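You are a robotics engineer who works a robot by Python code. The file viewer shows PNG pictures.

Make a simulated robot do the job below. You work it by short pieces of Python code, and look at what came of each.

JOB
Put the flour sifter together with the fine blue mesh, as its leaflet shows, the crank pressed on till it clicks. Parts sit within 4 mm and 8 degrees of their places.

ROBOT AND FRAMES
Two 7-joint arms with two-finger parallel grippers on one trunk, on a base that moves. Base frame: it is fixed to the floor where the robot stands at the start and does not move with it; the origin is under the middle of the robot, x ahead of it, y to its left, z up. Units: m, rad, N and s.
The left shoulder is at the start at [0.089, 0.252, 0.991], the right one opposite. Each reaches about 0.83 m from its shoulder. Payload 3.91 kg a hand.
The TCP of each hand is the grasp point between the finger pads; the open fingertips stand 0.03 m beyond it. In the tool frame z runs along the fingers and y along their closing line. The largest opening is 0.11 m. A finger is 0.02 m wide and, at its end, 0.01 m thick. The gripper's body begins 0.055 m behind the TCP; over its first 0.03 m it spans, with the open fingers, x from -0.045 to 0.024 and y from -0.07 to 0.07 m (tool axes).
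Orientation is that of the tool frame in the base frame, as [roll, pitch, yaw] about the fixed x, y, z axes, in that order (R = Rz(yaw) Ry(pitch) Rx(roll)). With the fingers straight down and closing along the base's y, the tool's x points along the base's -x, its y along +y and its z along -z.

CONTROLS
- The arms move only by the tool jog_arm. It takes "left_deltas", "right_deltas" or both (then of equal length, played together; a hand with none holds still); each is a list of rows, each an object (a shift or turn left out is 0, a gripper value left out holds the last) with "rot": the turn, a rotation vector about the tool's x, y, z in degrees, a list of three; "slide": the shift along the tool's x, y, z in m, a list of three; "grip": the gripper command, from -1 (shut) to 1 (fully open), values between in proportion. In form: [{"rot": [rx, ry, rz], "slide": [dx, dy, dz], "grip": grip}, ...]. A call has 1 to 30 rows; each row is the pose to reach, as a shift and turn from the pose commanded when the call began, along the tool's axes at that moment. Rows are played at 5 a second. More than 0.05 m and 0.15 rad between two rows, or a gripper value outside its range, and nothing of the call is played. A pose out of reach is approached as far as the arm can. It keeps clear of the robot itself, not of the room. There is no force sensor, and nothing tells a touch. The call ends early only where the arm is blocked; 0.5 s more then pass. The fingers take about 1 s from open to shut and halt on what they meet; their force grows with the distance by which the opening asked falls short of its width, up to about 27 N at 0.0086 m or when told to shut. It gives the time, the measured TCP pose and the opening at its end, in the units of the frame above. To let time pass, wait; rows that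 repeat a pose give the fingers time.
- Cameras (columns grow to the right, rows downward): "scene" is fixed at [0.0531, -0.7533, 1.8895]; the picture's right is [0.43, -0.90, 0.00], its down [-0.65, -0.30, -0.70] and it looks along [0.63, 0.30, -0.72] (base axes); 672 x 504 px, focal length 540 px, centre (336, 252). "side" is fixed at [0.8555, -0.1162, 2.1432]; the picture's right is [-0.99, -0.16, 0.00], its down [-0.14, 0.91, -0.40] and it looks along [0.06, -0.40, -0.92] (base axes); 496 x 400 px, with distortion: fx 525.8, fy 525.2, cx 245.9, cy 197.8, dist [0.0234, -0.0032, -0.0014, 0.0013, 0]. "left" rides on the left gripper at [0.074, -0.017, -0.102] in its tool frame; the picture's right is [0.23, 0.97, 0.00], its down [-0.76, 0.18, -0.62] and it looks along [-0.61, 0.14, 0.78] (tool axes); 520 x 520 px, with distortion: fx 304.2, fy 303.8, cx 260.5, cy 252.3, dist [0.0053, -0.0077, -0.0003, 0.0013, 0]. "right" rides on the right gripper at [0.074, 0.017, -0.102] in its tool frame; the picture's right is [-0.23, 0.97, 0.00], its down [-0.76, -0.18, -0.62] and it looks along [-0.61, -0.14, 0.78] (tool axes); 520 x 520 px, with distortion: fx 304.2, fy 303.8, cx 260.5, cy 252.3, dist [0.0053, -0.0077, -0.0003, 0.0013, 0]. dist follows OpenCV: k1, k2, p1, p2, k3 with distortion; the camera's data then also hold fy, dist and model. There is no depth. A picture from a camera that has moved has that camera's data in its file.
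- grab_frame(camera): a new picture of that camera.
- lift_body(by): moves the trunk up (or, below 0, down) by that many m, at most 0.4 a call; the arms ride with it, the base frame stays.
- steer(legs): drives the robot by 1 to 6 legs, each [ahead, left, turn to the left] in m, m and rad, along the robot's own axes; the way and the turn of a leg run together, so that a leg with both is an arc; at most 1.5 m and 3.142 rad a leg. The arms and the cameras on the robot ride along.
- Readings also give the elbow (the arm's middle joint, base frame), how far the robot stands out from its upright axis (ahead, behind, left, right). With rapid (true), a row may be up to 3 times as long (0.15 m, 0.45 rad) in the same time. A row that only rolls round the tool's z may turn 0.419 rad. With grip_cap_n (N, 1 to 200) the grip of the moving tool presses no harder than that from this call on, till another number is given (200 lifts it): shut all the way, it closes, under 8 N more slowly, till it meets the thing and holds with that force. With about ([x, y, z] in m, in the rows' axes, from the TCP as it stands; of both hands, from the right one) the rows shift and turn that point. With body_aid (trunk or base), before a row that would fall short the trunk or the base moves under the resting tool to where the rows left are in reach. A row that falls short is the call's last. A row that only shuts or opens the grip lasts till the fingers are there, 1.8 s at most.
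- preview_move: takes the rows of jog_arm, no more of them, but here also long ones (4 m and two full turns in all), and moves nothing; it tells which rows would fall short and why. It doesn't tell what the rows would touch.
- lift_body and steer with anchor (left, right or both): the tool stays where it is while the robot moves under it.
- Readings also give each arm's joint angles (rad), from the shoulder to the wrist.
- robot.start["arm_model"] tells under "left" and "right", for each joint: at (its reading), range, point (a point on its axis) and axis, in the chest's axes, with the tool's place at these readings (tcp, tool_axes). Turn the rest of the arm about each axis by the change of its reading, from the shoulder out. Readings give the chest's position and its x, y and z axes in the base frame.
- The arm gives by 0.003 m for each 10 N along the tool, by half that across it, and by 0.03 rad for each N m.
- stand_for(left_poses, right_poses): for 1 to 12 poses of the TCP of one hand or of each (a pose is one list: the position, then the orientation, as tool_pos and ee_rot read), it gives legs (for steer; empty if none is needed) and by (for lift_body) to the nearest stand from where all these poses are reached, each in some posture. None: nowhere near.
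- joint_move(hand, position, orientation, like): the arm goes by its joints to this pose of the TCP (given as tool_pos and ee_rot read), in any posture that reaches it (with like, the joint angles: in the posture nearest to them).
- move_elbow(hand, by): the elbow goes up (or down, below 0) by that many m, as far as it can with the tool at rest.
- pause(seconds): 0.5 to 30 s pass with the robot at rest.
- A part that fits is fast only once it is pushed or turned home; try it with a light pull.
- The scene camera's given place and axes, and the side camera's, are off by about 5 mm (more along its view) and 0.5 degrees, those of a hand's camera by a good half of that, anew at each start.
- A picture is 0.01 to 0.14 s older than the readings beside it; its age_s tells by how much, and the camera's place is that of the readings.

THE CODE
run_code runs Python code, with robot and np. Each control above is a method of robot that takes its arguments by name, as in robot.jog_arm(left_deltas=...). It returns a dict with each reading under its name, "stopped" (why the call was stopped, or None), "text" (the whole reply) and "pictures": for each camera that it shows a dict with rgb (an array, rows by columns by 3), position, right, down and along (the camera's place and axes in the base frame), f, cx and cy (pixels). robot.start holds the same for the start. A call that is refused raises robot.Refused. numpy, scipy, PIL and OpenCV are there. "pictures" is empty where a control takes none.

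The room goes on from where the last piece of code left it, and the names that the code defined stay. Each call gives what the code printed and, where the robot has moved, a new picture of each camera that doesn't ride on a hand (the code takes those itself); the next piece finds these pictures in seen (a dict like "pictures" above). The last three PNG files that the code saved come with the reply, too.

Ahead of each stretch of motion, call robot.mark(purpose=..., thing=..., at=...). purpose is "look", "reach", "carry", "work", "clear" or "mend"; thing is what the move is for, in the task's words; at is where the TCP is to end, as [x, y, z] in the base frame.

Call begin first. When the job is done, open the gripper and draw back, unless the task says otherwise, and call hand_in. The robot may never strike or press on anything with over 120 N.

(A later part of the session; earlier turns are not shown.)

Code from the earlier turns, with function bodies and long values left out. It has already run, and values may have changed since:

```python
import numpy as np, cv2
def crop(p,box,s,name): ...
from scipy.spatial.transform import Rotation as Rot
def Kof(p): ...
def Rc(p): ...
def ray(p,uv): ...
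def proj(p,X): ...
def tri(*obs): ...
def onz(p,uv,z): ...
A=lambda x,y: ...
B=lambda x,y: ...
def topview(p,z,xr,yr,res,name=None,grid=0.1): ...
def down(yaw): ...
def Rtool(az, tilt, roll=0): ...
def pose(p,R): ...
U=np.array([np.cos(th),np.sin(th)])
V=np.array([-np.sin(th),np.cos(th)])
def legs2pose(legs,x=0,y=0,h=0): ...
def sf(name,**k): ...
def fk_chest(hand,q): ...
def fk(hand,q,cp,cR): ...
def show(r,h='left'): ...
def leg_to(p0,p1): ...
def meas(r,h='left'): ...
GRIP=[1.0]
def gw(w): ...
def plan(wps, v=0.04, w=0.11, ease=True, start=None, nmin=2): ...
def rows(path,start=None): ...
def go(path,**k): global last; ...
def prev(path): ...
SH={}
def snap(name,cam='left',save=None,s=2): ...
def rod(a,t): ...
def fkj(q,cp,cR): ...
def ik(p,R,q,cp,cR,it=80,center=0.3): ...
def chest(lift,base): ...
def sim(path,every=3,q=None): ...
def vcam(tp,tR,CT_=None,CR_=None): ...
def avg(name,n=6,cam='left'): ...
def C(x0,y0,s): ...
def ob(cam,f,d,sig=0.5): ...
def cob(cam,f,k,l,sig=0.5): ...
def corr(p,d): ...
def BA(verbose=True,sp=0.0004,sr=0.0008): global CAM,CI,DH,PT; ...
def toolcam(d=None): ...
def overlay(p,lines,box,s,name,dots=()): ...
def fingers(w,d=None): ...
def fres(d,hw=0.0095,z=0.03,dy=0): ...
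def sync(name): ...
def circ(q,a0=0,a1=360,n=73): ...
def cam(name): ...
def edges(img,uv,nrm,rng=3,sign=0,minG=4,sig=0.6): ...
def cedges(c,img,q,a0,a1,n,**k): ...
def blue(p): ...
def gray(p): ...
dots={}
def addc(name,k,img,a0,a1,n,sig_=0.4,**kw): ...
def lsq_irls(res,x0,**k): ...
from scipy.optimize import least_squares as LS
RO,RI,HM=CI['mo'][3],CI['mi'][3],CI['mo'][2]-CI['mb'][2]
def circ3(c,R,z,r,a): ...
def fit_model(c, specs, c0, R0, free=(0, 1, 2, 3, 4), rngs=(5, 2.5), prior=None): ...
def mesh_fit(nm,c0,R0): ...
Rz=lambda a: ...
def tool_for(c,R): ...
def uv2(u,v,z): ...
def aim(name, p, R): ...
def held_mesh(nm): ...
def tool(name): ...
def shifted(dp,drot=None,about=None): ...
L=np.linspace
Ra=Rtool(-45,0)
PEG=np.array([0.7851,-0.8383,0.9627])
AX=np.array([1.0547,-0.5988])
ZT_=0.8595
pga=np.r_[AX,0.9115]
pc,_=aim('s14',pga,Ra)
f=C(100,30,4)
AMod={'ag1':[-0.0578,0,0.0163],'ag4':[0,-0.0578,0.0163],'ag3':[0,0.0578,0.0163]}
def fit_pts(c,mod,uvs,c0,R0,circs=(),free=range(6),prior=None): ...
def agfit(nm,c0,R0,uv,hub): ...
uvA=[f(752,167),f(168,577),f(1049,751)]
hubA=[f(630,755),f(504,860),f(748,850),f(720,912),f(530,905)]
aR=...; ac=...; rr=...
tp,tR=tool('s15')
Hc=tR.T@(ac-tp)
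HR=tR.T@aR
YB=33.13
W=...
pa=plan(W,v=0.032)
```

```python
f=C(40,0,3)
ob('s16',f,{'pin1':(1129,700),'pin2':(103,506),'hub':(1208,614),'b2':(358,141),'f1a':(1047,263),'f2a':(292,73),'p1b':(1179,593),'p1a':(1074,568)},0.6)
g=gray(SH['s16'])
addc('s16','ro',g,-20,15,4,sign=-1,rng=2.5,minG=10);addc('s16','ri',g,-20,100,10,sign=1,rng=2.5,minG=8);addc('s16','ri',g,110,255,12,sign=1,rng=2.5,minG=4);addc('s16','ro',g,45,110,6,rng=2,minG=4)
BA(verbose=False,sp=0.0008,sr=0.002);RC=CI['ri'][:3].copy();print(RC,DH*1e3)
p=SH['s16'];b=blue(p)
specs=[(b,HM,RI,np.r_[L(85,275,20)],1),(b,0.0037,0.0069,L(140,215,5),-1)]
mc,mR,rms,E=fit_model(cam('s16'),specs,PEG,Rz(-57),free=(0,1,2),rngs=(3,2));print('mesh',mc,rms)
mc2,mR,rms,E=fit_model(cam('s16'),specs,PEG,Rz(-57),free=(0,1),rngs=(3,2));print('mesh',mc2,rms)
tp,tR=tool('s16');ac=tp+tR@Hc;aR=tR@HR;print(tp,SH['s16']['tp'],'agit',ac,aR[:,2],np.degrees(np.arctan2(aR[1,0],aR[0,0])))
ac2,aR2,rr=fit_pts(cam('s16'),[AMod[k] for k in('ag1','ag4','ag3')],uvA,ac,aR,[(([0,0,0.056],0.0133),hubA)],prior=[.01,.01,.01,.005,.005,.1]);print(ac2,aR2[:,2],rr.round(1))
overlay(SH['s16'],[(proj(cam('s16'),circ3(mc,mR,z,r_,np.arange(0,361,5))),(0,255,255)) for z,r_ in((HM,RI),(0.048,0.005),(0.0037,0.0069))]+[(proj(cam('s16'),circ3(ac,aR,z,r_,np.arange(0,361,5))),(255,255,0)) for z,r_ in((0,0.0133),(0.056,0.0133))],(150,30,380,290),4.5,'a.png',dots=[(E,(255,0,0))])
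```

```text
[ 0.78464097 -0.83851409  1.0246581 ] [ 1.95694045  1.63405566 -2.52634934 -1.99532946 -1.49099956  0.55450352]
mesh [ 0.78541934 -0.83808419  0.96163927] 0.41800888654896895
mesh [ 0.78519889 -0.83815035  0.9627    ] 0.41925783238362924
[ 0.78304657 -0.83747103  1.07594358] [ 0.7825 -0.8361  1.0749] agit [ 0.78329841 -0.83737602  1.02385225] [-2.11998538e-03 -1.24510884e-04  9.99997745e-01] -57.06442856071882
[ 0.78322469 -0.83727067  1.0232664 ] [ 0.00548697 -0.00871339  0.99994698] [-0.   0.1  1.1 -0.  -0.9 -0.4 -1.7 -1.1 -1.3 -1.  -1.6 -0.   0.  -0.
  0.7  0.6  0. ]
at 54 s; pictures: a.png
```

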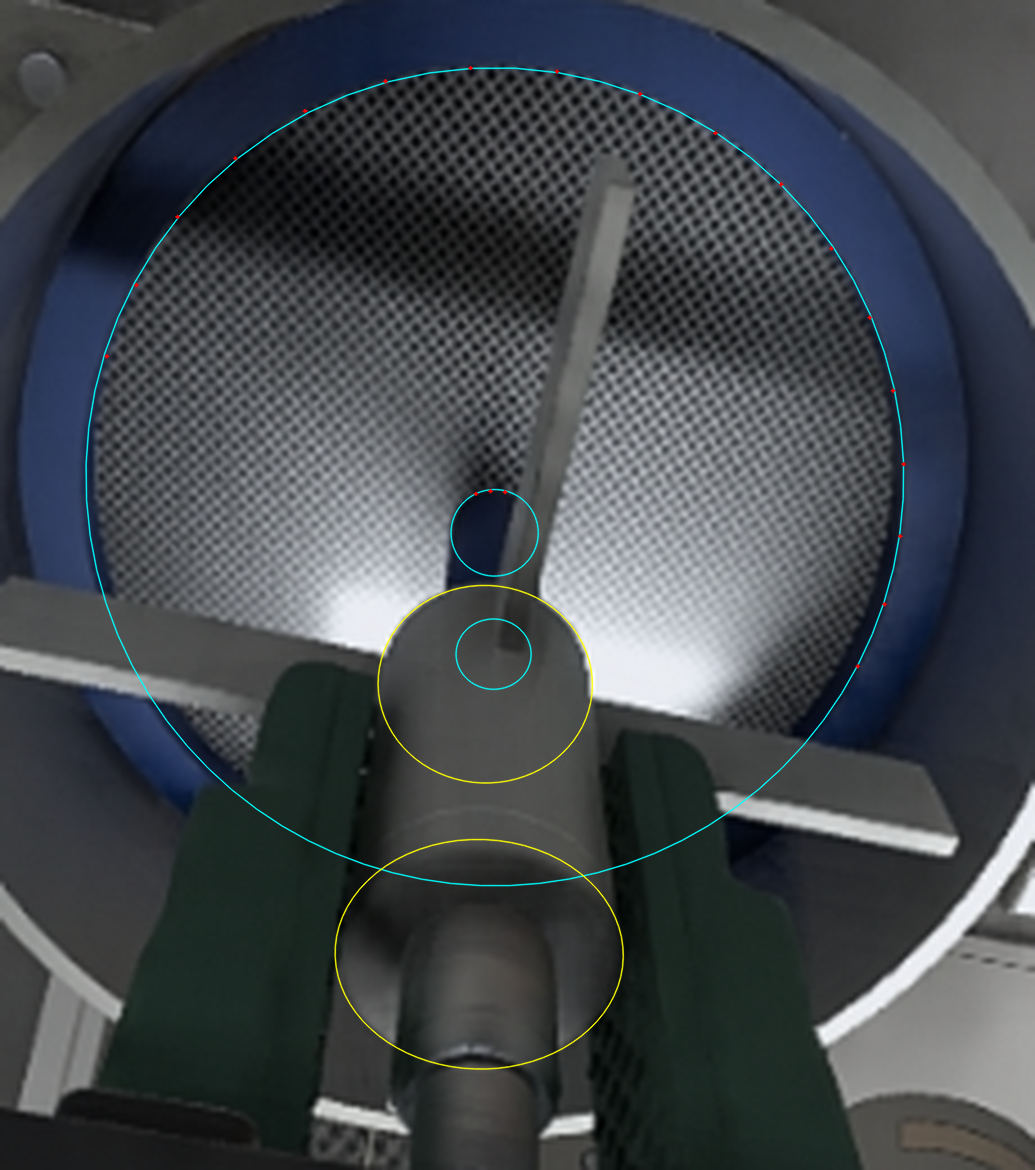

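```python
PEG=np.array([0.7852,-0.8382,0.9627]);d=PEG-ac
W=[(*shifted([d[0],d[1],-0.007]),None),(*shifted([d[0],d[1],-0.024]),None)]
r=go(plan(W,v=0.007))
snap('s17');avg('s17',3);print(tool('s17')[0])
overlay(SH['s17'],[(proj(cam('s17'),circ(CI[k])),(255,255,0)) for k in('ro','ri')],(40,0,500,320),3,'a.png',dots=[(proj(cam('s17'),[PT[k] for k in('pin1','pin2','hub','b1','b2','f1a','p1b')]),(255,0,0)),(uvA,(0,255,0))])
```

```text
t 55.0 rows 6 stopped None pos [ 0.785  -0.8368  1.0519] err mm [-2.9  3.4 -2.9] rot err [ 0.12 -0.15 -0.21] w 0.0254
   q [1.688, 1.386, -1.208, 2.073, -1.538, 1.723, -1.894] elbow [0.9504, -0.5842, 1.1964] chest [0.3799, -0.4752, 1.2092]
[ 0.78652684 -0.83883957  1.05190418]
at 55 s; pictures: scene, side, a.png
```

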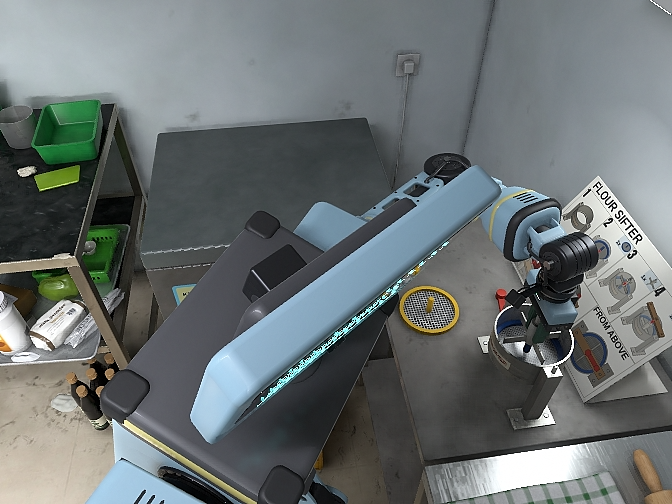

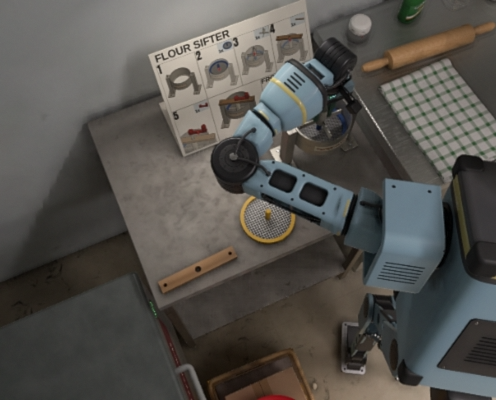

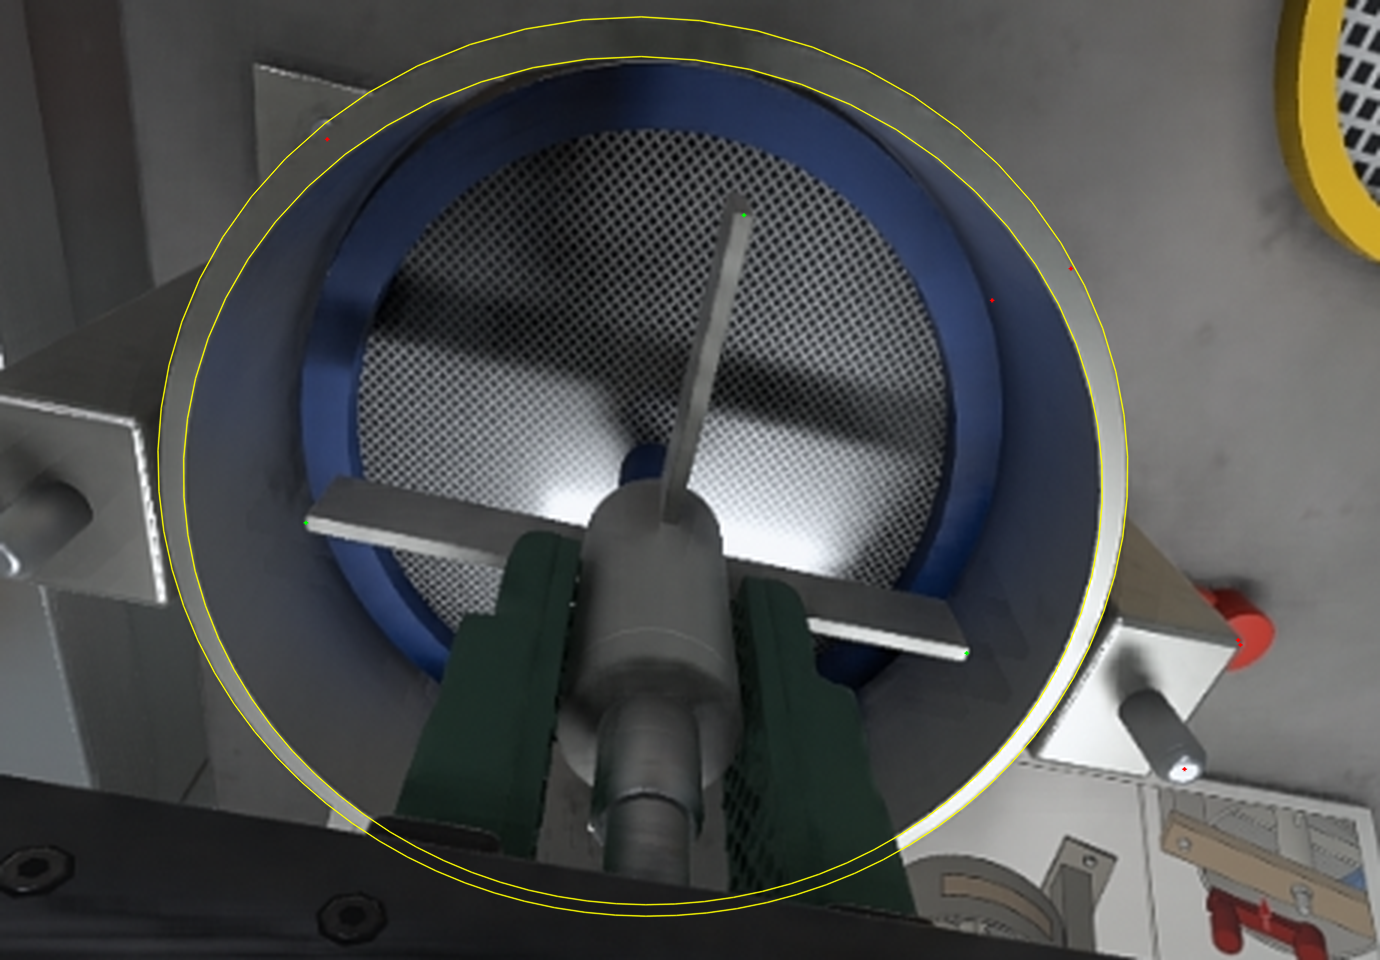

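```python
r=go(plan([(*shifted([-0.0003,0,-0.0345]),None)],v=0.009))
snap('s18');avg('s18',3);print(tool('s18')[0])
overlay(SH['s18'],[(proj(cam('s18'),circ(CI[k])),(255,255,0)) for k in('ro','ri')],(0,0,520,340),2.6,'a.png',dots=[(uvA,(0,255,0))])
```

```text
t 56.5 rows 6 stopped None pos [ 0.7842 -0.8405  1.0183] err mm [-3.4 -0.3 -2. ] rot err [ 0.06 -0.05 -0.21] w 0.0254
   q [1.618, 1.389, -1.241, 2.079, -1.595, 1.639, -1.897] elbow [0.9566, -0.5807, 1.1872] chest [0.3799, -0.4751, 1.2092]
[ 0.7851983  -0.83993595  1.0174864 ]
at 56 s; pictures: scene, side, a.png
```

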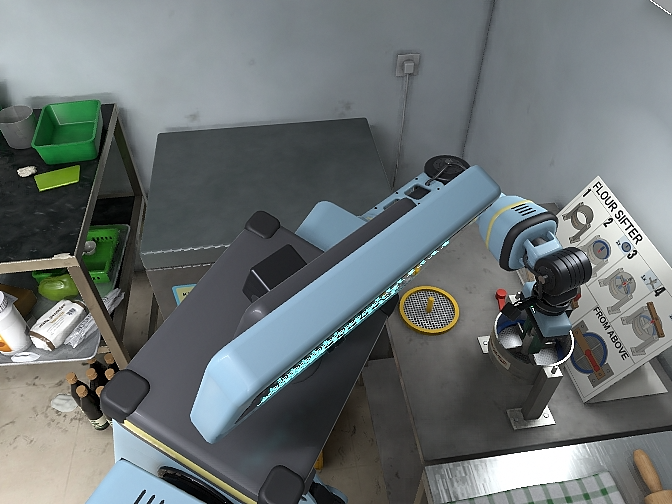

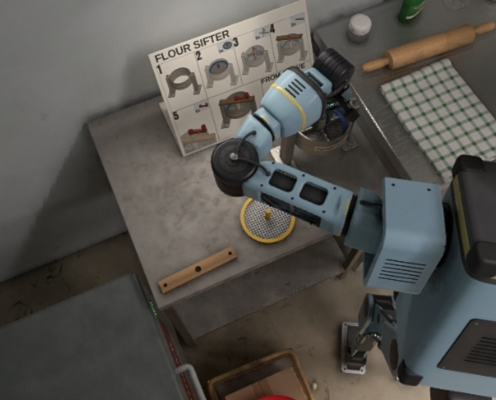

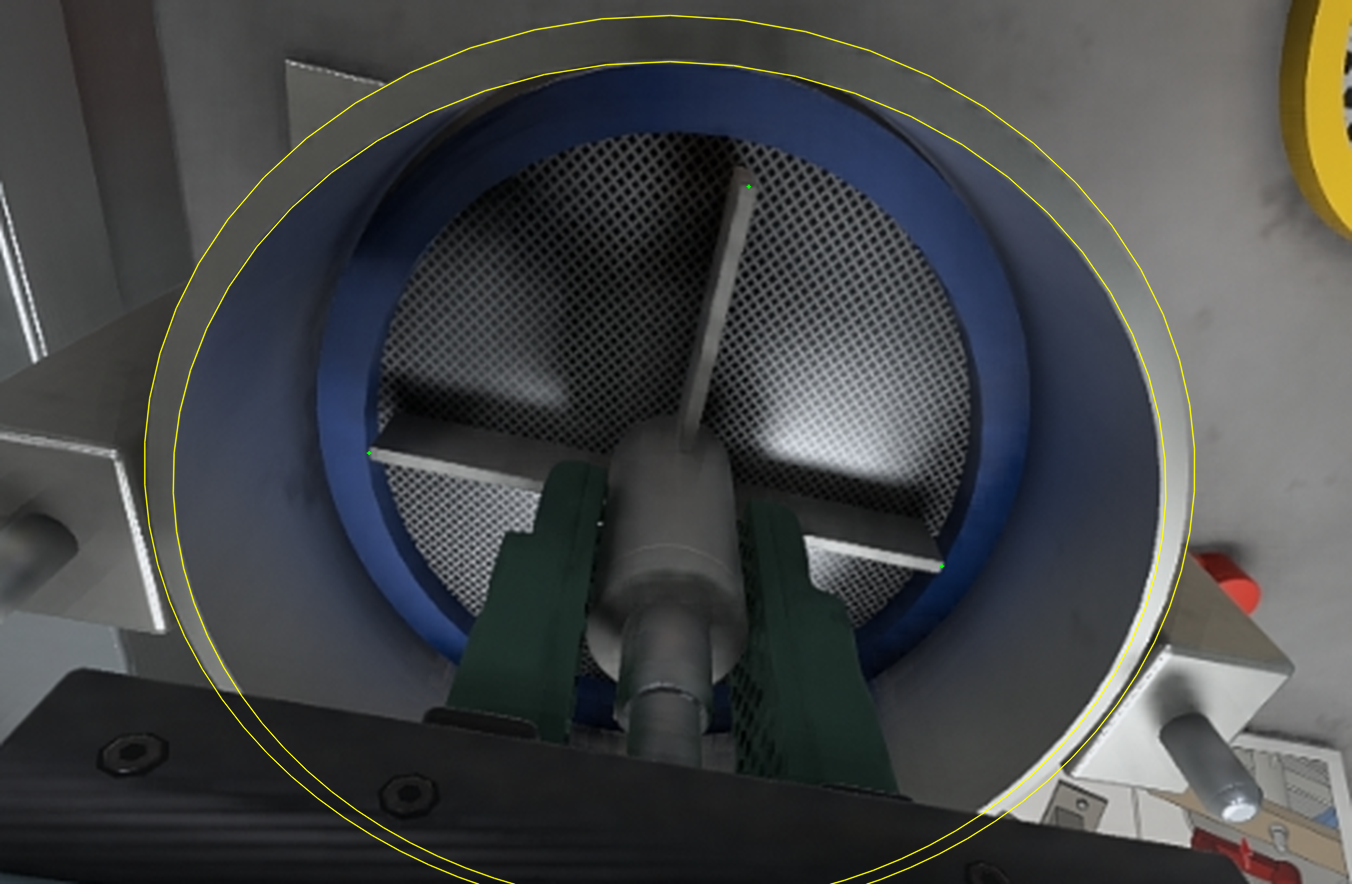

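```python
f=C(0,0,2.6)
ob('s18',f,{'pin1':(1239,805),'f2a':(286,60),'p1b':(1295,668),'p1a':(1168,646)},0.6)
g=gray(SH['s18'])
addc('s18','ro',g,15,130,10,rng=3,minG=4);addc('s18','ri',g,0,110,10,sign=1,rng=3,minG=6);addc('s18','ri',g,115,235,12,sign=1,rng=3,minG=4);addc('s18','ro',g,150,215,6,rng=3,minG=3)
BA(verbose=False,sp=0.0008,sr=0.002);RC=CI['ri'][:3].copy();print(RC,DH*1e3)
p=SH['s18'];b=blue(p)
specs=[(b,HM,RI,np.r_[L(75,115,6),L(130,190,9)],1),(b,HM,RO,np.r_[L(0,75,8),L(175,245,8)],-1)]
mc,mR,rms,E=fit_model(cam('s18'),specs,PEG,Rz(-57),free=(0,1,2),rngs=(3,2));print('mesh',mc,rms,(mc-RC)*1e3)
tp,tR=tool('s18');ac=tp+tR@Hc;aR=tR@HR;print(tp,SH['s18']['tp'],'agit',ac,aR[:,2],np.degrees(np.arctan2(aR[1,0],aR[0,0])),(ac-RC)*1e3)
overlay(SH['s18'],[(proj(cam('s18'),circ(CI[k])),(255,255,0)) for k in('ro','ri')]+[(proj(cam('s18'),circ3(mc,mR,z,r_,np.arange(0,361,5))),(0,255,255)) for z,r_ in((HM,RI),(HM,RO))],(0,0,520,340),2.6,'a.png',dots=[(E+dots['s18'],(255,0,0))])
```

```text
[ 0.7846565  -0.83863977  1.02441866] [ 1.95597947  1.6615678  -2.54517067 -1.8336852  -1.48756506  0.69658521]
mesh [ 0.78557171 -0.83854252  0.9626636 ] 0.1747658574353536 [  0.91521399   0.09724945 -61.75506399]
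[ 0.78534643 -0.83979495  1.01826028] [ 0.7842 -0.8405  1.0183] agit [ 0.78551878 -0.83961335  0.96616885] [-5.89311761e-04 -1.79364873e-03  9.99998218e-01] -57.2159156270508 [  0.86228165  -0.97358102 -58.2498096 ]
at 56 s; pictures: a.png
```

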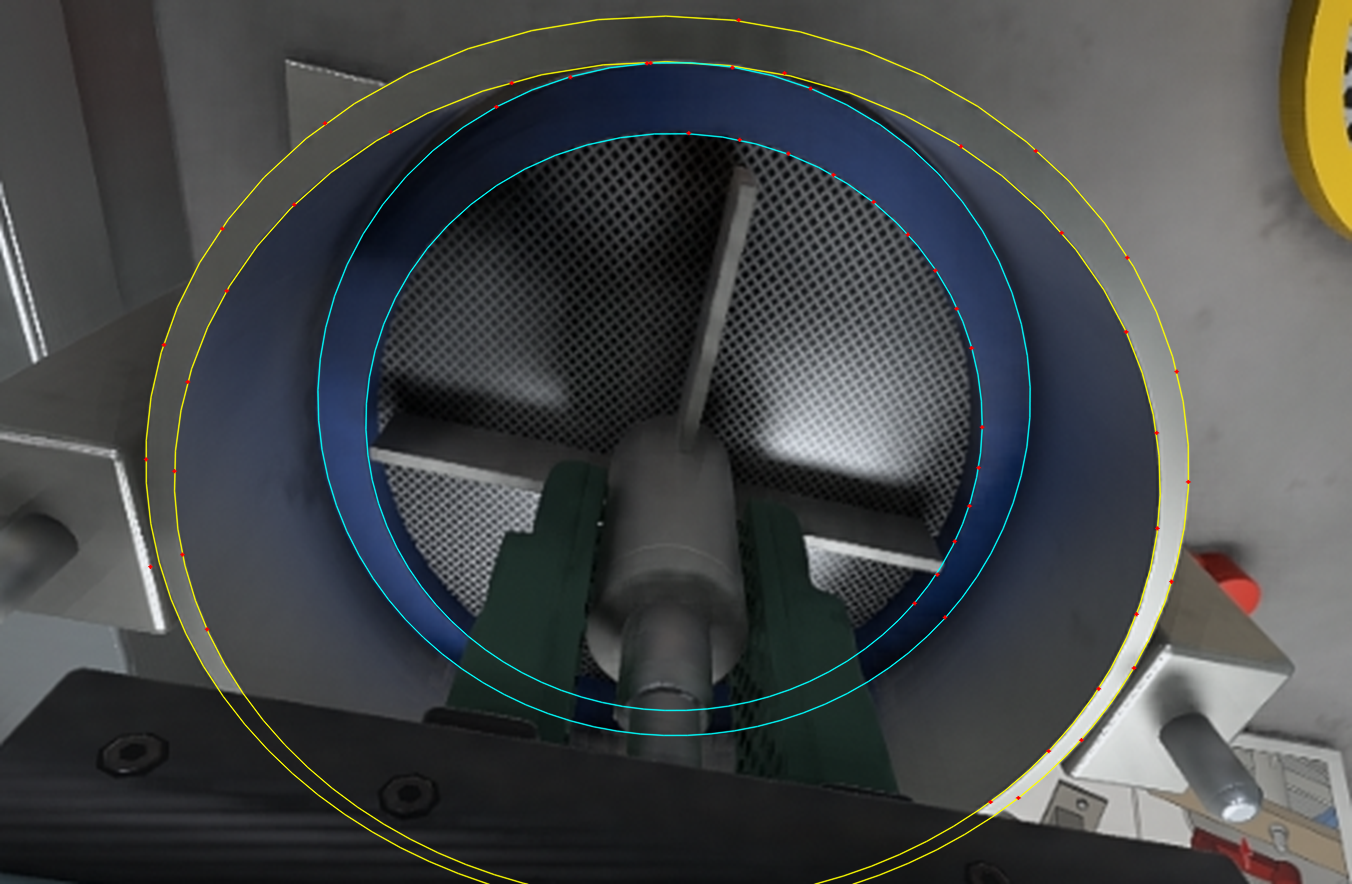

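```python
p,R=shifted([-0.001,0.0012,0.0003])
r=go([(p,R,-1.0)])
robot.mark(purpose='clear',thing='agitator',at=[0.795,-0.825,1.115])
r=go([(p,R,gw(0.055))])
pa=plan([(p+[0,0,0.07],R,None),(np.array([0.80,-0.826,1.118]),Rtool(-52,0),gw(0.06))],v=0.03);prev(pa)
r=go(pa)
snap('s19');avg('s19',3)
overlay(SH['s19'],[(proj(cam('s19'),circ(CI[k])),(255,255,0)) for k in('ro','ri')],(40,0,500,320),3,'a.png',dots=[(proj(cam('s19'),[PT[k] for k in('pin1','pin2','hub','b1','b2','f1a','p1b')]+[np.r_[RC[:2],1.0554]]),(255,0,0))])
d=PT['barh1']-PT['barh2'];yb=np.degrees(np.arctan2(d[1],d[0]));print(yb,np.linalg.norm(d),PT['barc'])
Rb=Rtool(yb,0);pgb=np.r_[PT['barc'][:2],0.891]+0.025*Rb[:,0]
W=[([0.90,-0.70,1.10],Rtool(-25,0),None),(pgb+[0,-0.005,0.09],Rb,gw(0.065))]
pa=plan(W,w=0.12);print(len(pa));prev(pa+[(pgb,Rb,0)]);sim(pa+[(pgb,Rb,0)],2)
```

```text
t 56.9 rows 1 stopped None pos [ 0.7835 -0.8372  1.0183] err mm [-3.1  1.8 -2.3] rot err [ 0.06 -0.05 -0.21] w 0.0254
   q [1.618, 1.393, -1.239, 2.087, -1.597, 1.637, -1.892] elbow [0.9515, -0.5787, 1.1872] chest [0.3799, -0.4751, 1.2092]
t 57.7 rows 1 stopped None pos [ 0.785  -0.837   1.0169] err mm [-1.6  2.  -3.7] rot err [ 0.06 -0.05 -0.21] w 0.0554
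   q [1.614, 1.395, -1.241, 2.087, -1.597, 1.634, -1.892] elbow [0.9515, -0.5787, 1.1872] chest [0.3799, -0.4751, 1.2092]
every row is in reach
t 59.6 rows 6 stopped None pos [ 0.7971 -0.8248  1.1153] err mm [-2.9  1.2 -2.7] rot err [-0.06  0.07 -0.29] w 0.0597
   q [1.766, 1.4, -1.086, 2.053, -1.424, 1.887, -1.812] elbow [0.9583, -0.5749, 1.2084] chest [0.3799, -0.475, 1.2092]
36.25153382690048 0.1782400428578976 [ 1.03427097 -0.44593318  0.87124161]
17
every row is in reach
0 [ 0.806 -0.819  1.118] [ 1.82  1.43 -1.14  2.05 -1.42  1.88 -1.81] 0.0 elb [ 0.96 -0.57  1.21]
2 [ 0.845 -0.774  1.113] [ 1.81  1.63 -1.14  2.12 -1.39  1.85 -1.77] 0.0 elb [ 0.97 -0.5   1.21]
4 [ 0.887 -0.719  1.104] [ 1.68  1.87 -1.09  2.17 -1.36  1.75 -1.75] 0.0 elb [ 0.96 -0.42  1.23]
6 [ 0.919 -0.668  1.092] [ 1.58  2.1  -1.11  2.2  -1.34  1.61 -1.74] 0.0 elb [ 0.93 -0.36  1.26]
8 [ 0.949 -0.619  1.075] [ 1.57  2.28 -1.23  2.19 -1.35  1.51 -1.72] 0.0 elb [ 0.9  -0.31  1.28]
10 [ 0.974 -0.571  1.052] [ 1.61  2.4  -1.37  2.17 -1.39  1.45 -1.68] 0.0 elb [ 0.88 -0.28  1.27]
12 [ 0.995 -0.525  1.025] [ 1.64  2.5  -1.5   2.12 -1.44  1.38 -1.62] 0.0 elb [ 0.86 -0.26  1.27]
14 [ 1.01  -0.483  0.995] [ 1.61  2.56 -1.63  2.07 -1.46  1.26 -1.54] 0.0 elb [ 0.84 -0.24  1.28]
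16 [ 1.014 -0.466  0.981] [ 1.49  2.57 -1.7   2.05 -1.4   1.1  -1.52] 0.0008 elb [ 0.84 -0.25  1.31]
17 [ 1.014 -0.461  0.891] [ 1.49  2.42 -1.97  1.98 -1.51  0.84 -1.47] 0.0 elb [ 0.87 -0.28  1.29]
at 60 s; pictures: scene, side, a.png
```

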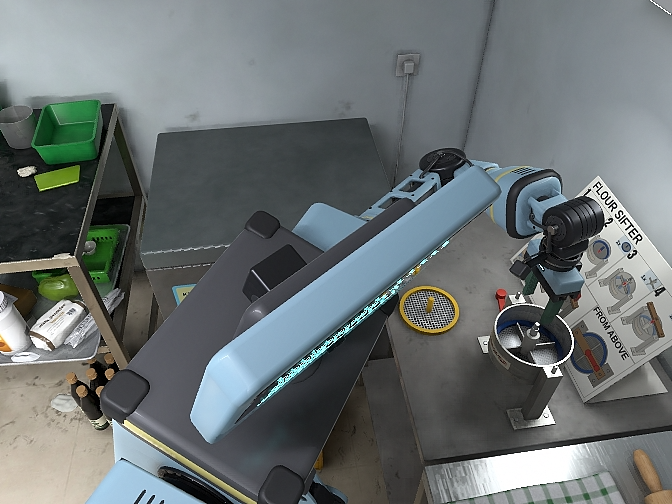

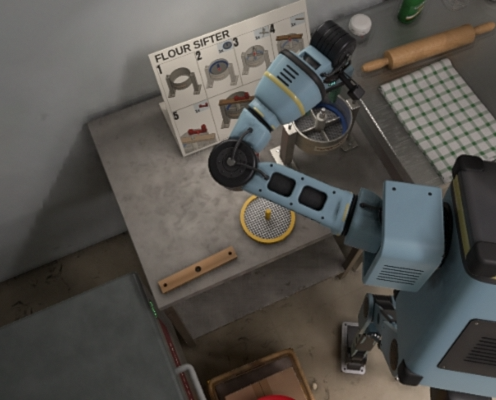

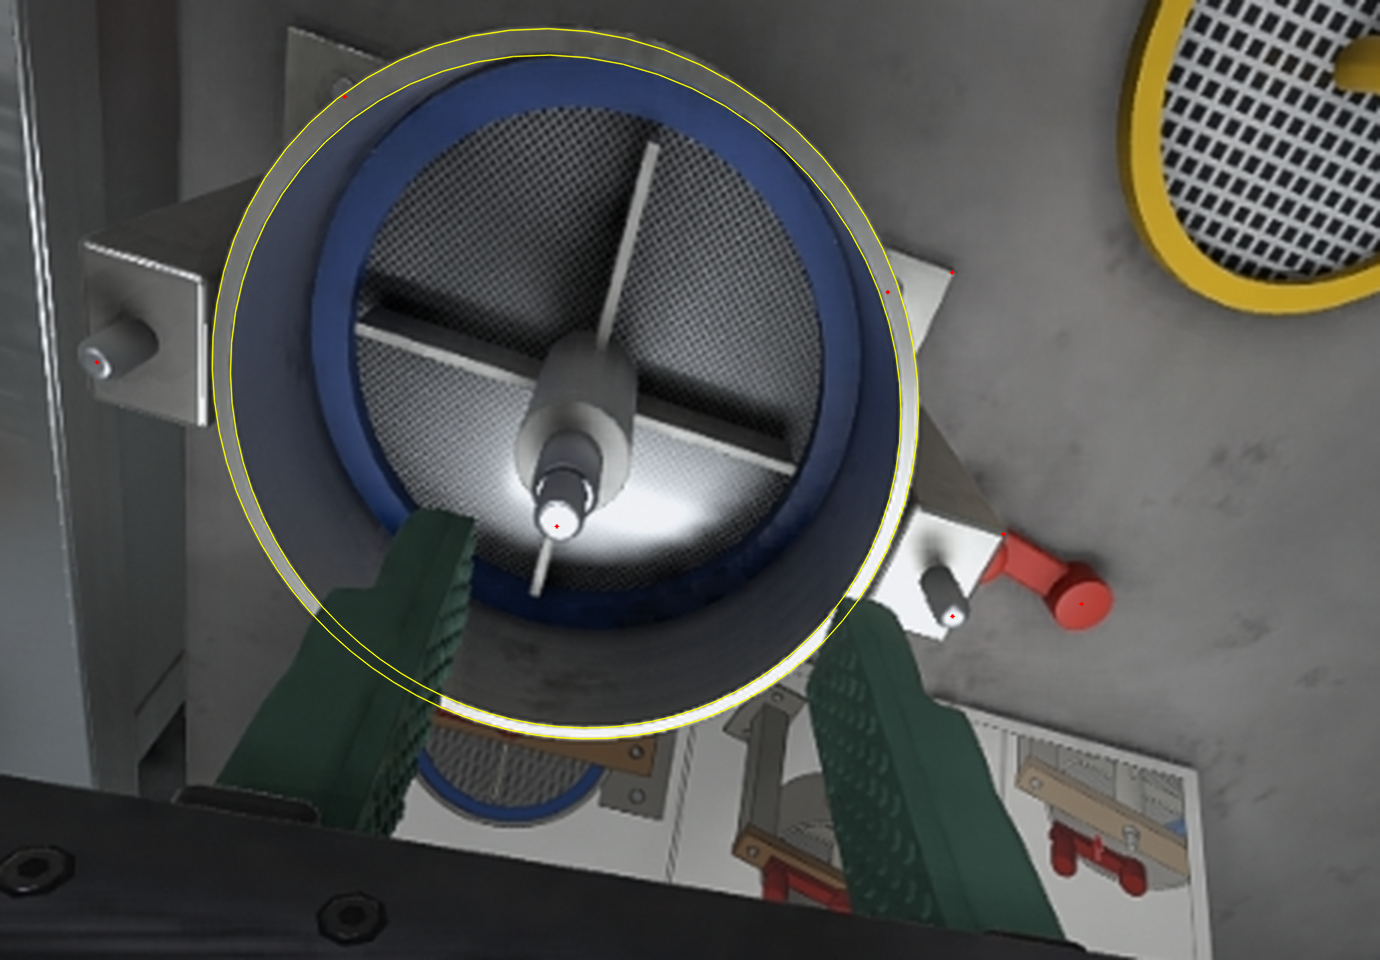

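```python
f=C(40,0,3)
ob('s19',f,{'pin1':(953,616),'pin2':(97,362),'hub':(1082,603),'f1a':(953,270),'f2a':(288,26),'p1b':(1004,537)},0.6)
g=gray(SH['s19'])
addc('s19','ro',g,-75,-10,6,sign=-1,rng=2.5,minG=10);addc('s19','ri',g,-75,80,12,sign=1,rng=2.5,minG=8);addc('s19','ri',g,110,255,12,sign=1,rng=2.5,minG=4);addc('s19','ro',g,45,110,6,rng=2,minG=4)
BA(verbose=False,sp=0.0008,sr=0.002);RC=CI['ri'][:3].copy()
print(RC,'shaft top',onz(cam('s19'),f(558,519),1.0551),'blades',np.mean([onz(cam('s19'),f(*q),0.9825) for q in((654,145),(356,325),(795,470),(535,596))],0))
robot.mark(purpose='reach',thing='wooden bar',at=pgb.tolist())
r=go(pa)
snap('s20');avg('s20',3);crop(SH['s20'],(0,0,520,520),2,'a.png');crop(SH['s20'],(170,0,370,290),4.5,'b.png')
```

```text
[ 0.78466352 -0.83864153  1.02439792] shaft top [ 0.78376097 -0.83756964  1.0551    ] blades [ 0.78457194 -0.83774608  0.9825    ]
t 63.9 rows 17 stopped None pos [ 1.0133 -0.4653  0.9804] err mm [-0.8  0.4 -0.6] rot err [-0.03 -0.02 -0.12] w 0.065
   q [1.354, 2.562, -1.705, 2.051, -1.319, 0.974, -1.564] elbow [0.84, -0.2684, 1.3332] chest [0.3792, -0.477, 1.2069]
at 64 s; pictures: scene, side, a.png, b.png
```

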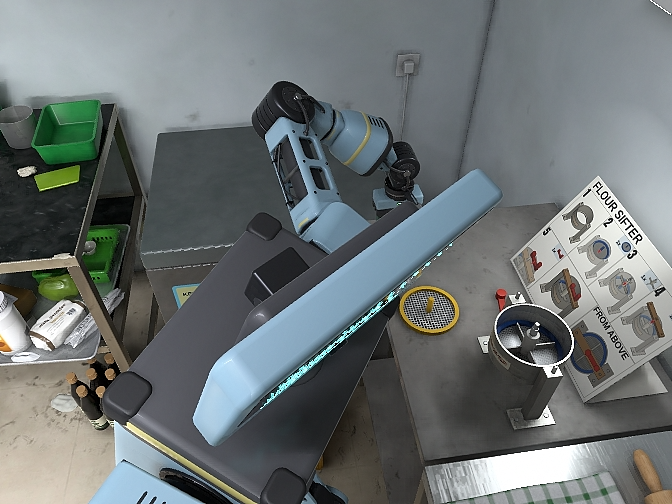

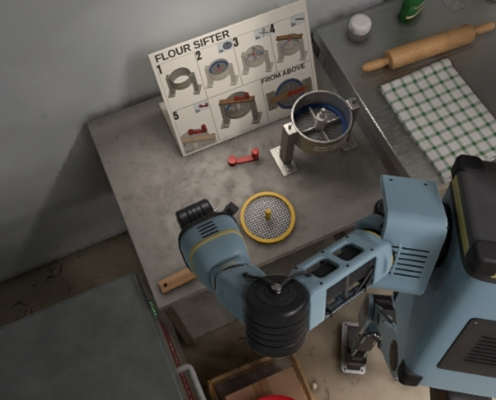

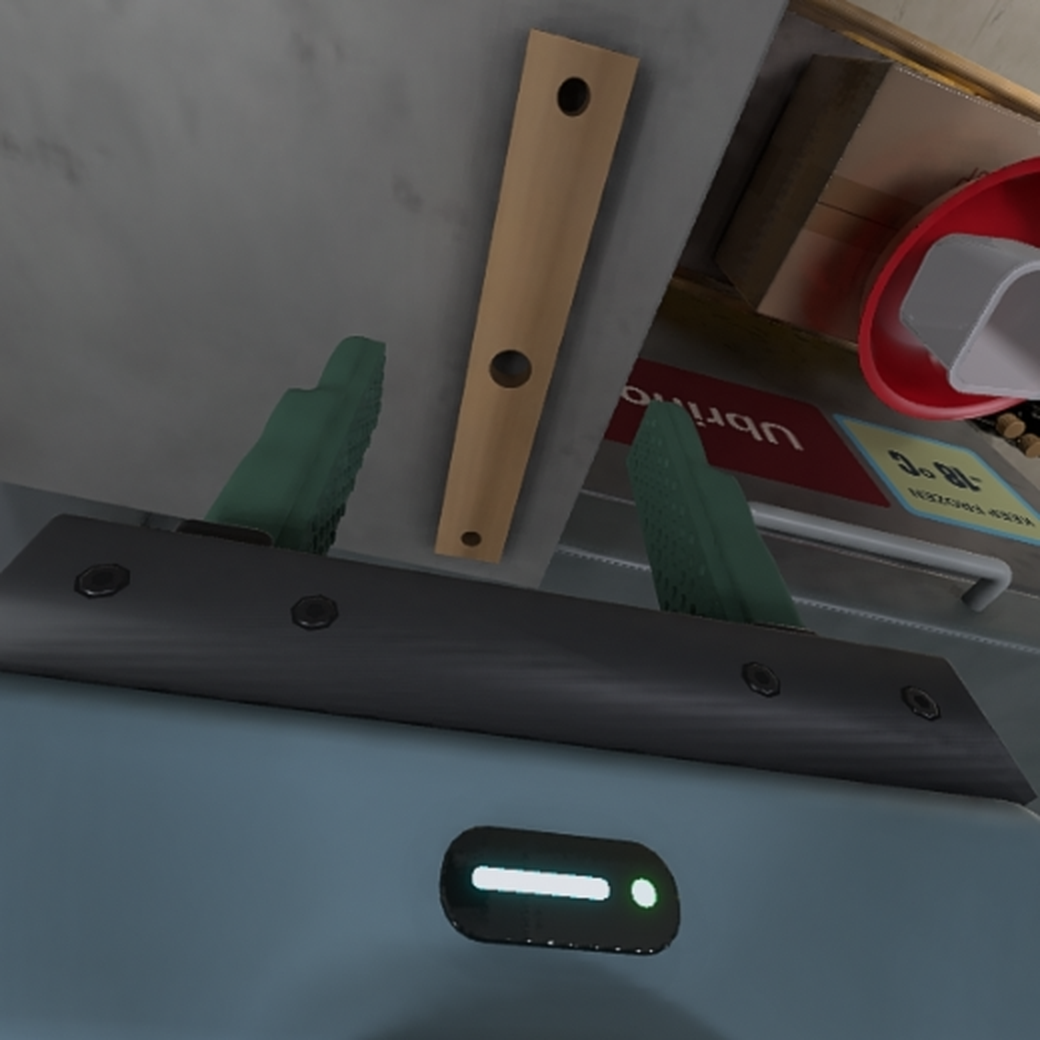

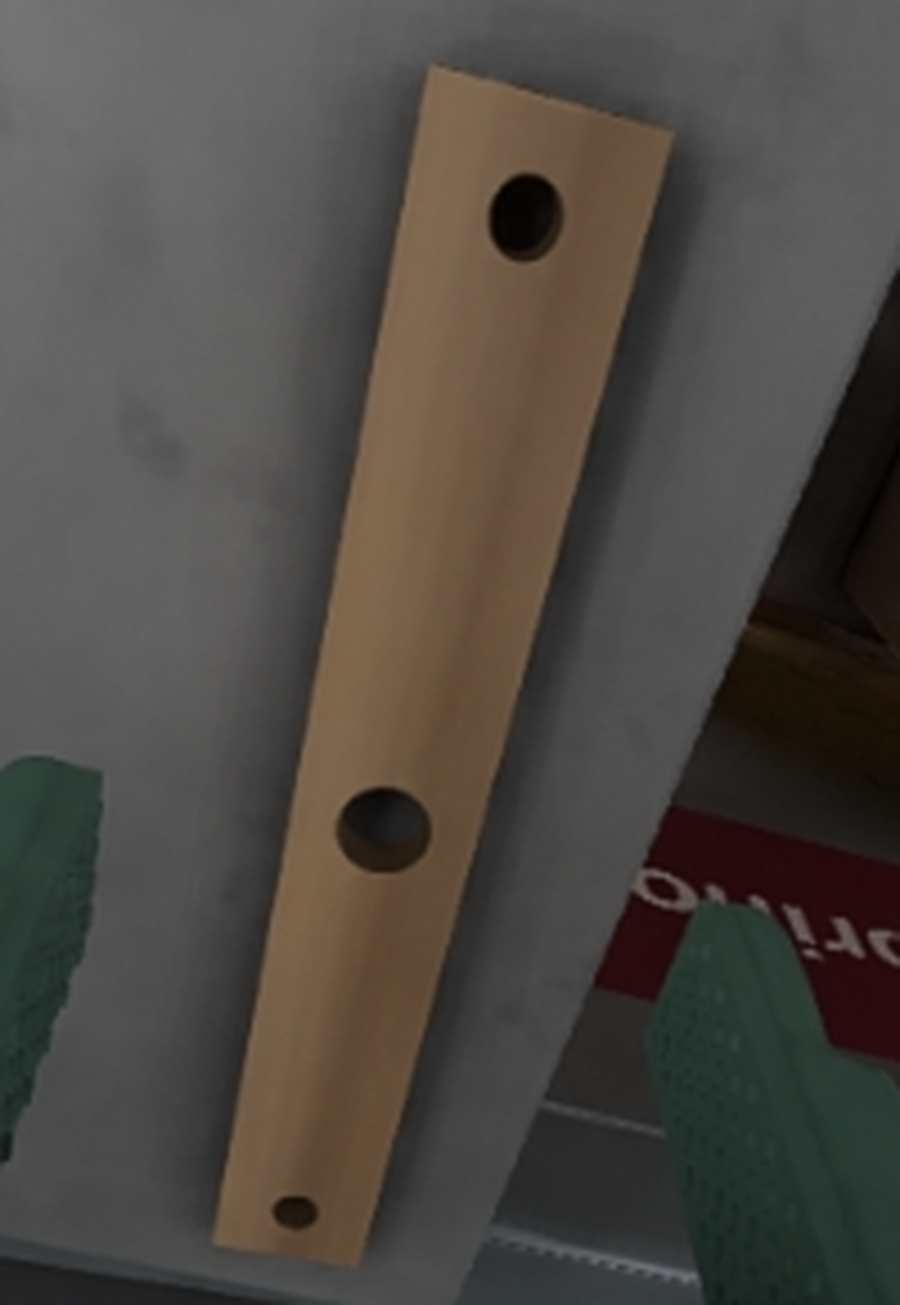

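```python
f=C(170,0,4.5)
c=cam('s20')
hs=[f(526,218),f(384,830),f(295,1212)];cs_=[f(430,64),f(675,132),f(359,1267),f(212,1244)]
for z in(0.868,0.870,0.872):
    H=np.array([onz(c,q,z) for q in hs]);K=np.array([onz(c,q,z) for q in cs_]);d=H[2]-H[0]
    print(z,H.round(4).tolist(),np.linalg.norm(np.diff(H,axis=0),axis=1).round(4),np.degrees(np.arctan2(d[1],d[0])).round(2),np.linalg.norm(K-np.roll(K,1,0),axis=1).round(4),K.mean(0).round(4))
z=0.871
print('hole d',np.linalg.norm(onz(c,f(489,215),z)-onz(c,f(564,221),z)),np.linalg.norm(onz(c,f(336,828),z)-onz(c,f(432,832),z)))
# thickness: far lower edge of centre hole
top=onz(c,f(384,873),z);o,v=ray(c,f(384,845));t=np.linalg.norm(top[:2]-o[:2])/np.linalg.norm(v[:2]);print('thick',z-(o+t*v)[2])
print(tool('s20')[0],SH['s20']['tp'])
c6=cam('s18');f2=C(0,0,2.6);print('pin d',np.linalg.norm(onz(c6,f2(1160,730),1.0255)-onz(c6,f2(1213,722),1.0255)))
```

```text
0.868 [[0.9624, -0.4966, 0.868], [1.0345, -0.4435, 0.868], [1.1071, -0.3903, 0.868]] [0.0896 0.09  ] 36.31 [0.2055 0.032  0.2054 0.0323] [ 1.0347 -0.4433  0.868 ]
0.87 [[0.9624, -0.4968, 0.87], [1.0338, -0.4442, 0.87], [1.1058, -0.3915, 0.87]] [0.0887 0.0892] 36.31 [0.2036 0.0317 0.2035 0.032 ] [ 1.034 -0.444  0.87 ]
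0.872 [[0.9624, -0.497, 0.872], [1.0332, -0.4449, 0.872], [1.1044, -0.3927, 0.872]] [0.0879 0.0884] 36.31 [0.2017 0.0314 0.2016 0.0317] [ 1.0334 -0.4447  0.872 ]
hole d 0.009782825299071094 0.01624895595314202
thick 0.010587967144433552
[ 1.01337576 -0.46393767  0.97928463] [ 1.0133 -0.4653  0.9804]
pin d 0.008453363531593787
at 64 s; pictures: none, as the robot has not moved
```

```python
yb=36.31;Rb=Rtool(yb,0);BC=np.array([1.034,-0.4441,0.8699])
pgb=np.r_[BC[:2],0.8912]+0.025*Rb[:,0];pc,_=aim('s20',pgb,Rb)
robot.mark(purpose='reach',thing='wooden bar',at=pgb.tolist())
pa=plan([(pc+[0,0,0.04],Rb,None),(pc,Rb,None)],v=0.022);prev(pa)
r=go(pa)
snap('s21');avg('s21',3);print(tool('s21')[0],pgb);crop(SH['s21'],(100,0,440,330),3.5,'a.png')
```

```text
every row is in reach
t 65.6 rows 6 stopped None pos [ 1.0133 -0.4585  0.89  ] err mm [-1.3  2.2 -2.9] rot err [-0.07 -0.05 -0.41] w 0.065
   q [1.412, 2.403, -1.96, 1.977, -1.463, 0.766, -1.492] elbow [0.8746, -0.2871, 1.2987] chest [0.3791, -0.4769, 1.2069]
[ 1.01371527 -0.45865843  0.88994357] [ 1.01385438 -0.45890385  0.8912    ]
at 66 s; pictures: scene, side, a.png
```

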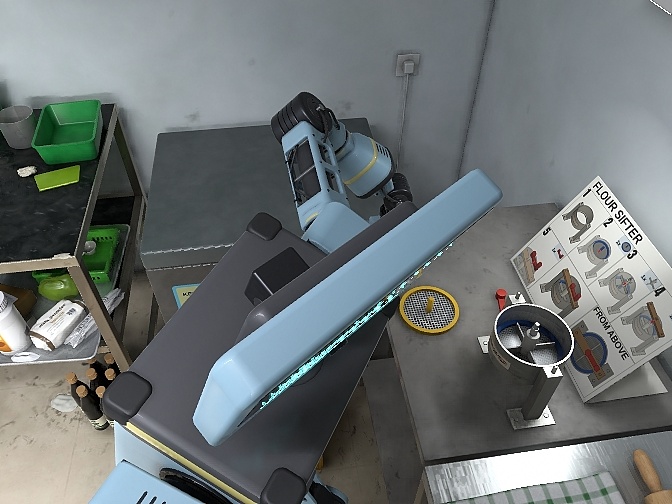

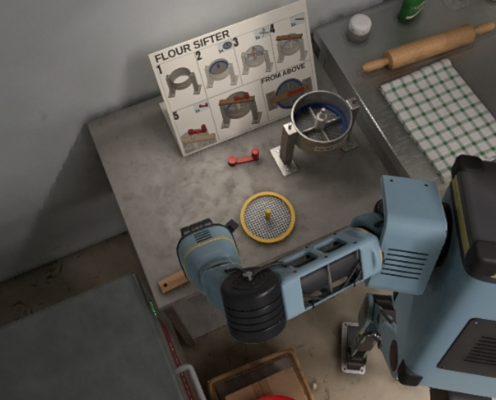

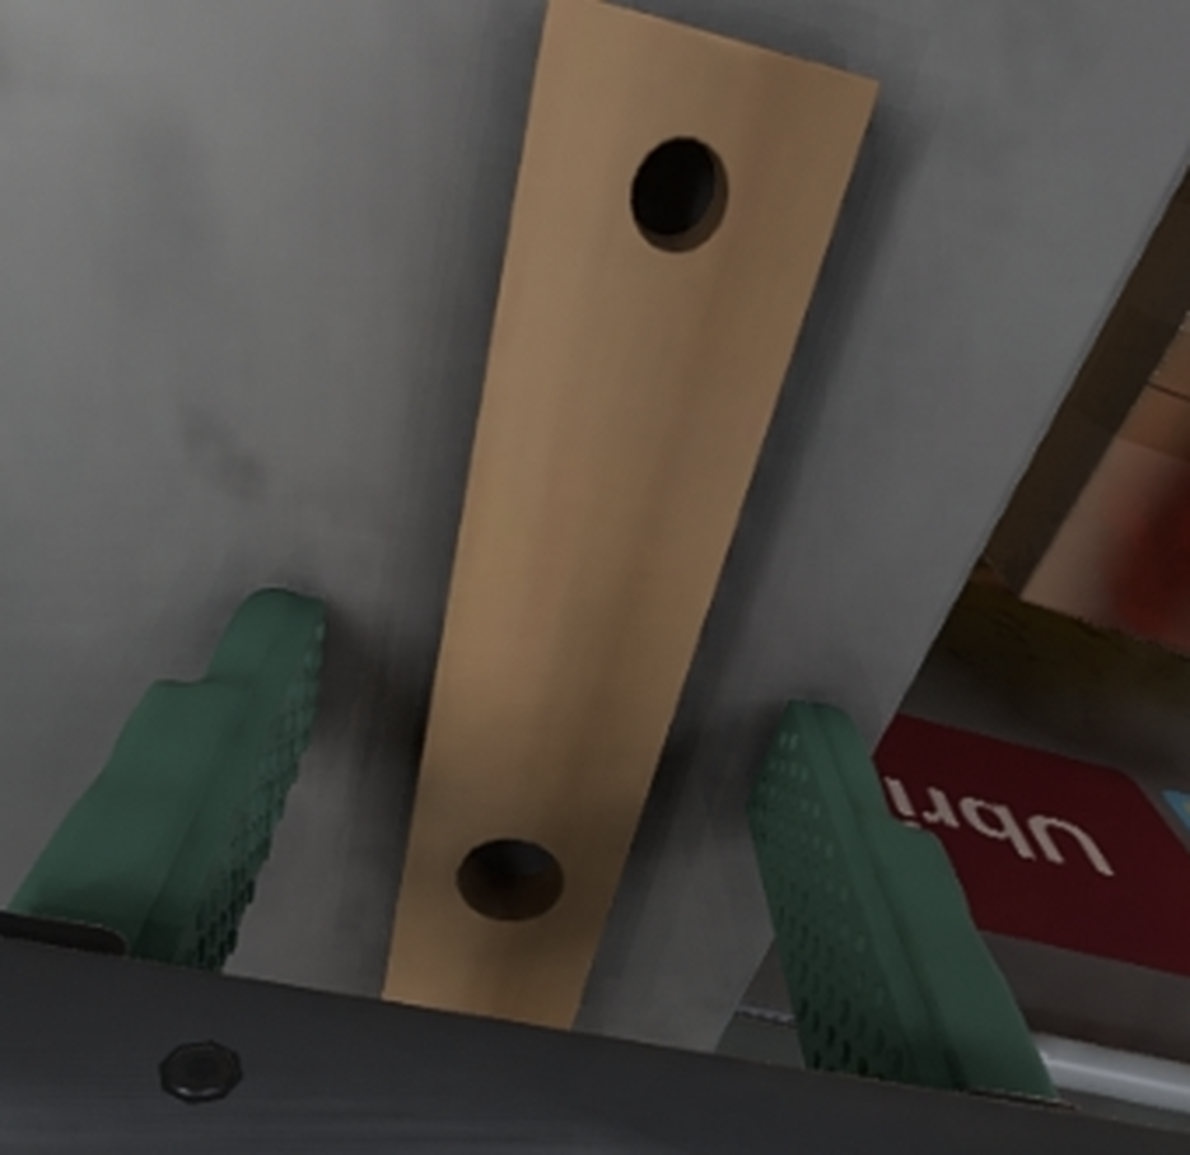

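```python
def red(p): x=p['rgb'].astype(float);return x[...,0]-x[...,2]
def fit_gen(c,samples,c0,R0,free=range(6),rngs=(5,2.5),prior=None,minG=2.5):
    # samples: (img, point in obj frame, tangent, outward normal, sign)
    free=list(free);x=np.zeros(6)
    def T(x): return c0+x[:3],Rot.from_rotvec(R0@x[3:]).as_matrix()@R0
    P=np.array([s[1] for s in samples],float);Tg=np.array([s[2] for s in samples],float);N=np.array([s[3] for s in samples],float)
    for rg in rngs:
        cc,RR=T(x);uv=proj(c,cc+P@RR.T);tg=proj(c,cc+(P+1e-4*Tg)@RR.T)-uv;d=proj(c,cc+(P+1e-4*N)@RR.T)-uv
        nn=np.c_[-tg[:,1],tg[:,0]];nn/=np.linalg.norm(nn,axis=1)[:,None];nn*=np.sign((nn*d).sum(1))[:,None]
        E=[edges(s[0],uv[i:i+1],nn[i:i+1],rng=rg,sign=s[4],minG=minG)[0] for i,s in enumerate(samples)];ok=[i for i,e in enumerate(E) if e is not None];E=np.array([E[i] for i in ok])
        def res(y):
            xx=x.copy();xx[free]=y;cc,RR=T(xx);rr=((proj(c,cc+P[ok]@RR.T)-E)*nn[ok]).sum(1)
            return rr if prior is None else np.r_[rr,0.3*xx/np.array(prior)]
        s=LS(res,x[free],loss='soft_l1',f_scale=0.4,x_scale=0.001);x[free]=s.x
    return (*T(x),s.fun[:len(ok)],E)
def csamp(img,o,r,angs,sg):
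    return [(img,[o[0]+r*np.cos(a),o[1]+r*np.sin(a),o[2]],[-np.sin(a),np.cos(a),0],[np.cos(a),np.sin(a),0],sg) for a in np.radians(angs)]
BW=0.0159;BLn=0.1018;BH=0.089
def bar_fit(nm,c0,R0,xs=None,holes=(0,1),**k):
    p=SH[nm];R_=p['rgb'][...,0];rd=red(p);sm=[]
    if 0 in holes: sm+=csamp(R_,[-BH,0,0],0.0049,L(0,330,12),1)
    if 1 in holes: sm+=csamp(R_,[0,0,0],0.0081,L(0,330,12),1)
    for x in (np.r_[L(-0.095,-0.048,6)] if xs is None else xs):
        sm+=[(rd,[x,BW,0],[1,0,0],[0,1,0],-1),(rd,[x,-BW,0],[1,0,0],[0,-1,0],-1)]
    for y in(0,0.006,0.012): sm.append((rd,[-BLn,y,0],[0,1,0],[-1,0,0],-1))
    return fit_gen(cam(nm),sm,c0,R0,**k)
def barlines(nm,bc,bR):
    c=cam(nm);a=np.arange(0,361,10);Ls=[circ3(bc+bR@[x,0,0],bR,0,r_,a) for x,r_ in((-BH,.0049),(0,.0081),(BH,.0049))]+[bc+np.array([[-BLn,-BW,0],[-BLn,BW,0],[BLn,BW,0],[BLn,-BW,0],[-BLn,-BW,0]])@bR.T]
    return [(proj(c,l),(0,255,255)) for l in Ls]
bc,bR,rr,E=bar_fit('s21',BC,Rz(yb),free=(0,1,2,5));print(bc,np.degrees(np.arctan2(bR[1,0],bR[0,0])),rr.std(),len(rr),'TCP above bar top',tool('s21')[0][2]-bc[2])
p,R=shifted([0,0,0.0005])
r=go([(p,R,GRIP[0]),(p,R,-1.0),(p,R,-1.0),(p,R,-1.0)])
snap('s22');avg('s22',3)
bc,bR,rr,E=bar_fit('s22',bc,bR,free=(0,1,2,5));print(bc,np.degrees(np.arctan2(bR[1,0],bR[0,0])),rr.round(1))
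tp,tR=tool('s22');Hc=tR.T@(bc-tp);HR=tR.T@bR;print(Hc,HR.round(4))
overlay(SH['s22'],barlines('s22',bc,bR),(100,0,440,330),3.5,'a.png',dots=[(E,(255,0,0))])
```

```text
[ 1.0335765  -0.4449651   0.86997974] 36.34442146403185 0.24081443726971524 39 TCP above bar top 0.019963834651020917
t 66.8 rows 4 stopped None pos [ 1.0133 -0.4585  0.8899] err mm [-1.3  2.2 -3.5] rot err [-0.07 -0.05 -0.41] w 0.0309
   q [1.412, 2.403, -1.96, 1.977, -1.463, 0.766, -1.492] elbow [0.8746, -0.2871, 1.2987] chest [0.3792, -0.4769, 1.2069]
[ 1.03315216 -0.44450122  0.87005317] 36.04628067053546 [ 0.   0.   0.1 -0.1  0.2  0.5  0.7  0.6  0.6  0.3  0.2  0.1  0.1  0.3
  0.2  0.2  0.   0.1  0.1  0.3  0.2  0.3  0.2  0.2 -0.1 -0.1 -0.1 -0.3
 -0.1 -0.2  0.  -0.4  0.  -0.3 -0.1 -0.1 -0.4 -0.1 -0.2]
[-0.02415     0.00012748  0.019855  ] [[-1.0e+00  2.5e-03  9.0e-04]
 [ 2.5e-03  1.0e+00 -5.0e-04]
 [-9.0e-04 -5.0e-04 -1.0e+00]]
at 67 s; pictures: scene, side, a.png
```

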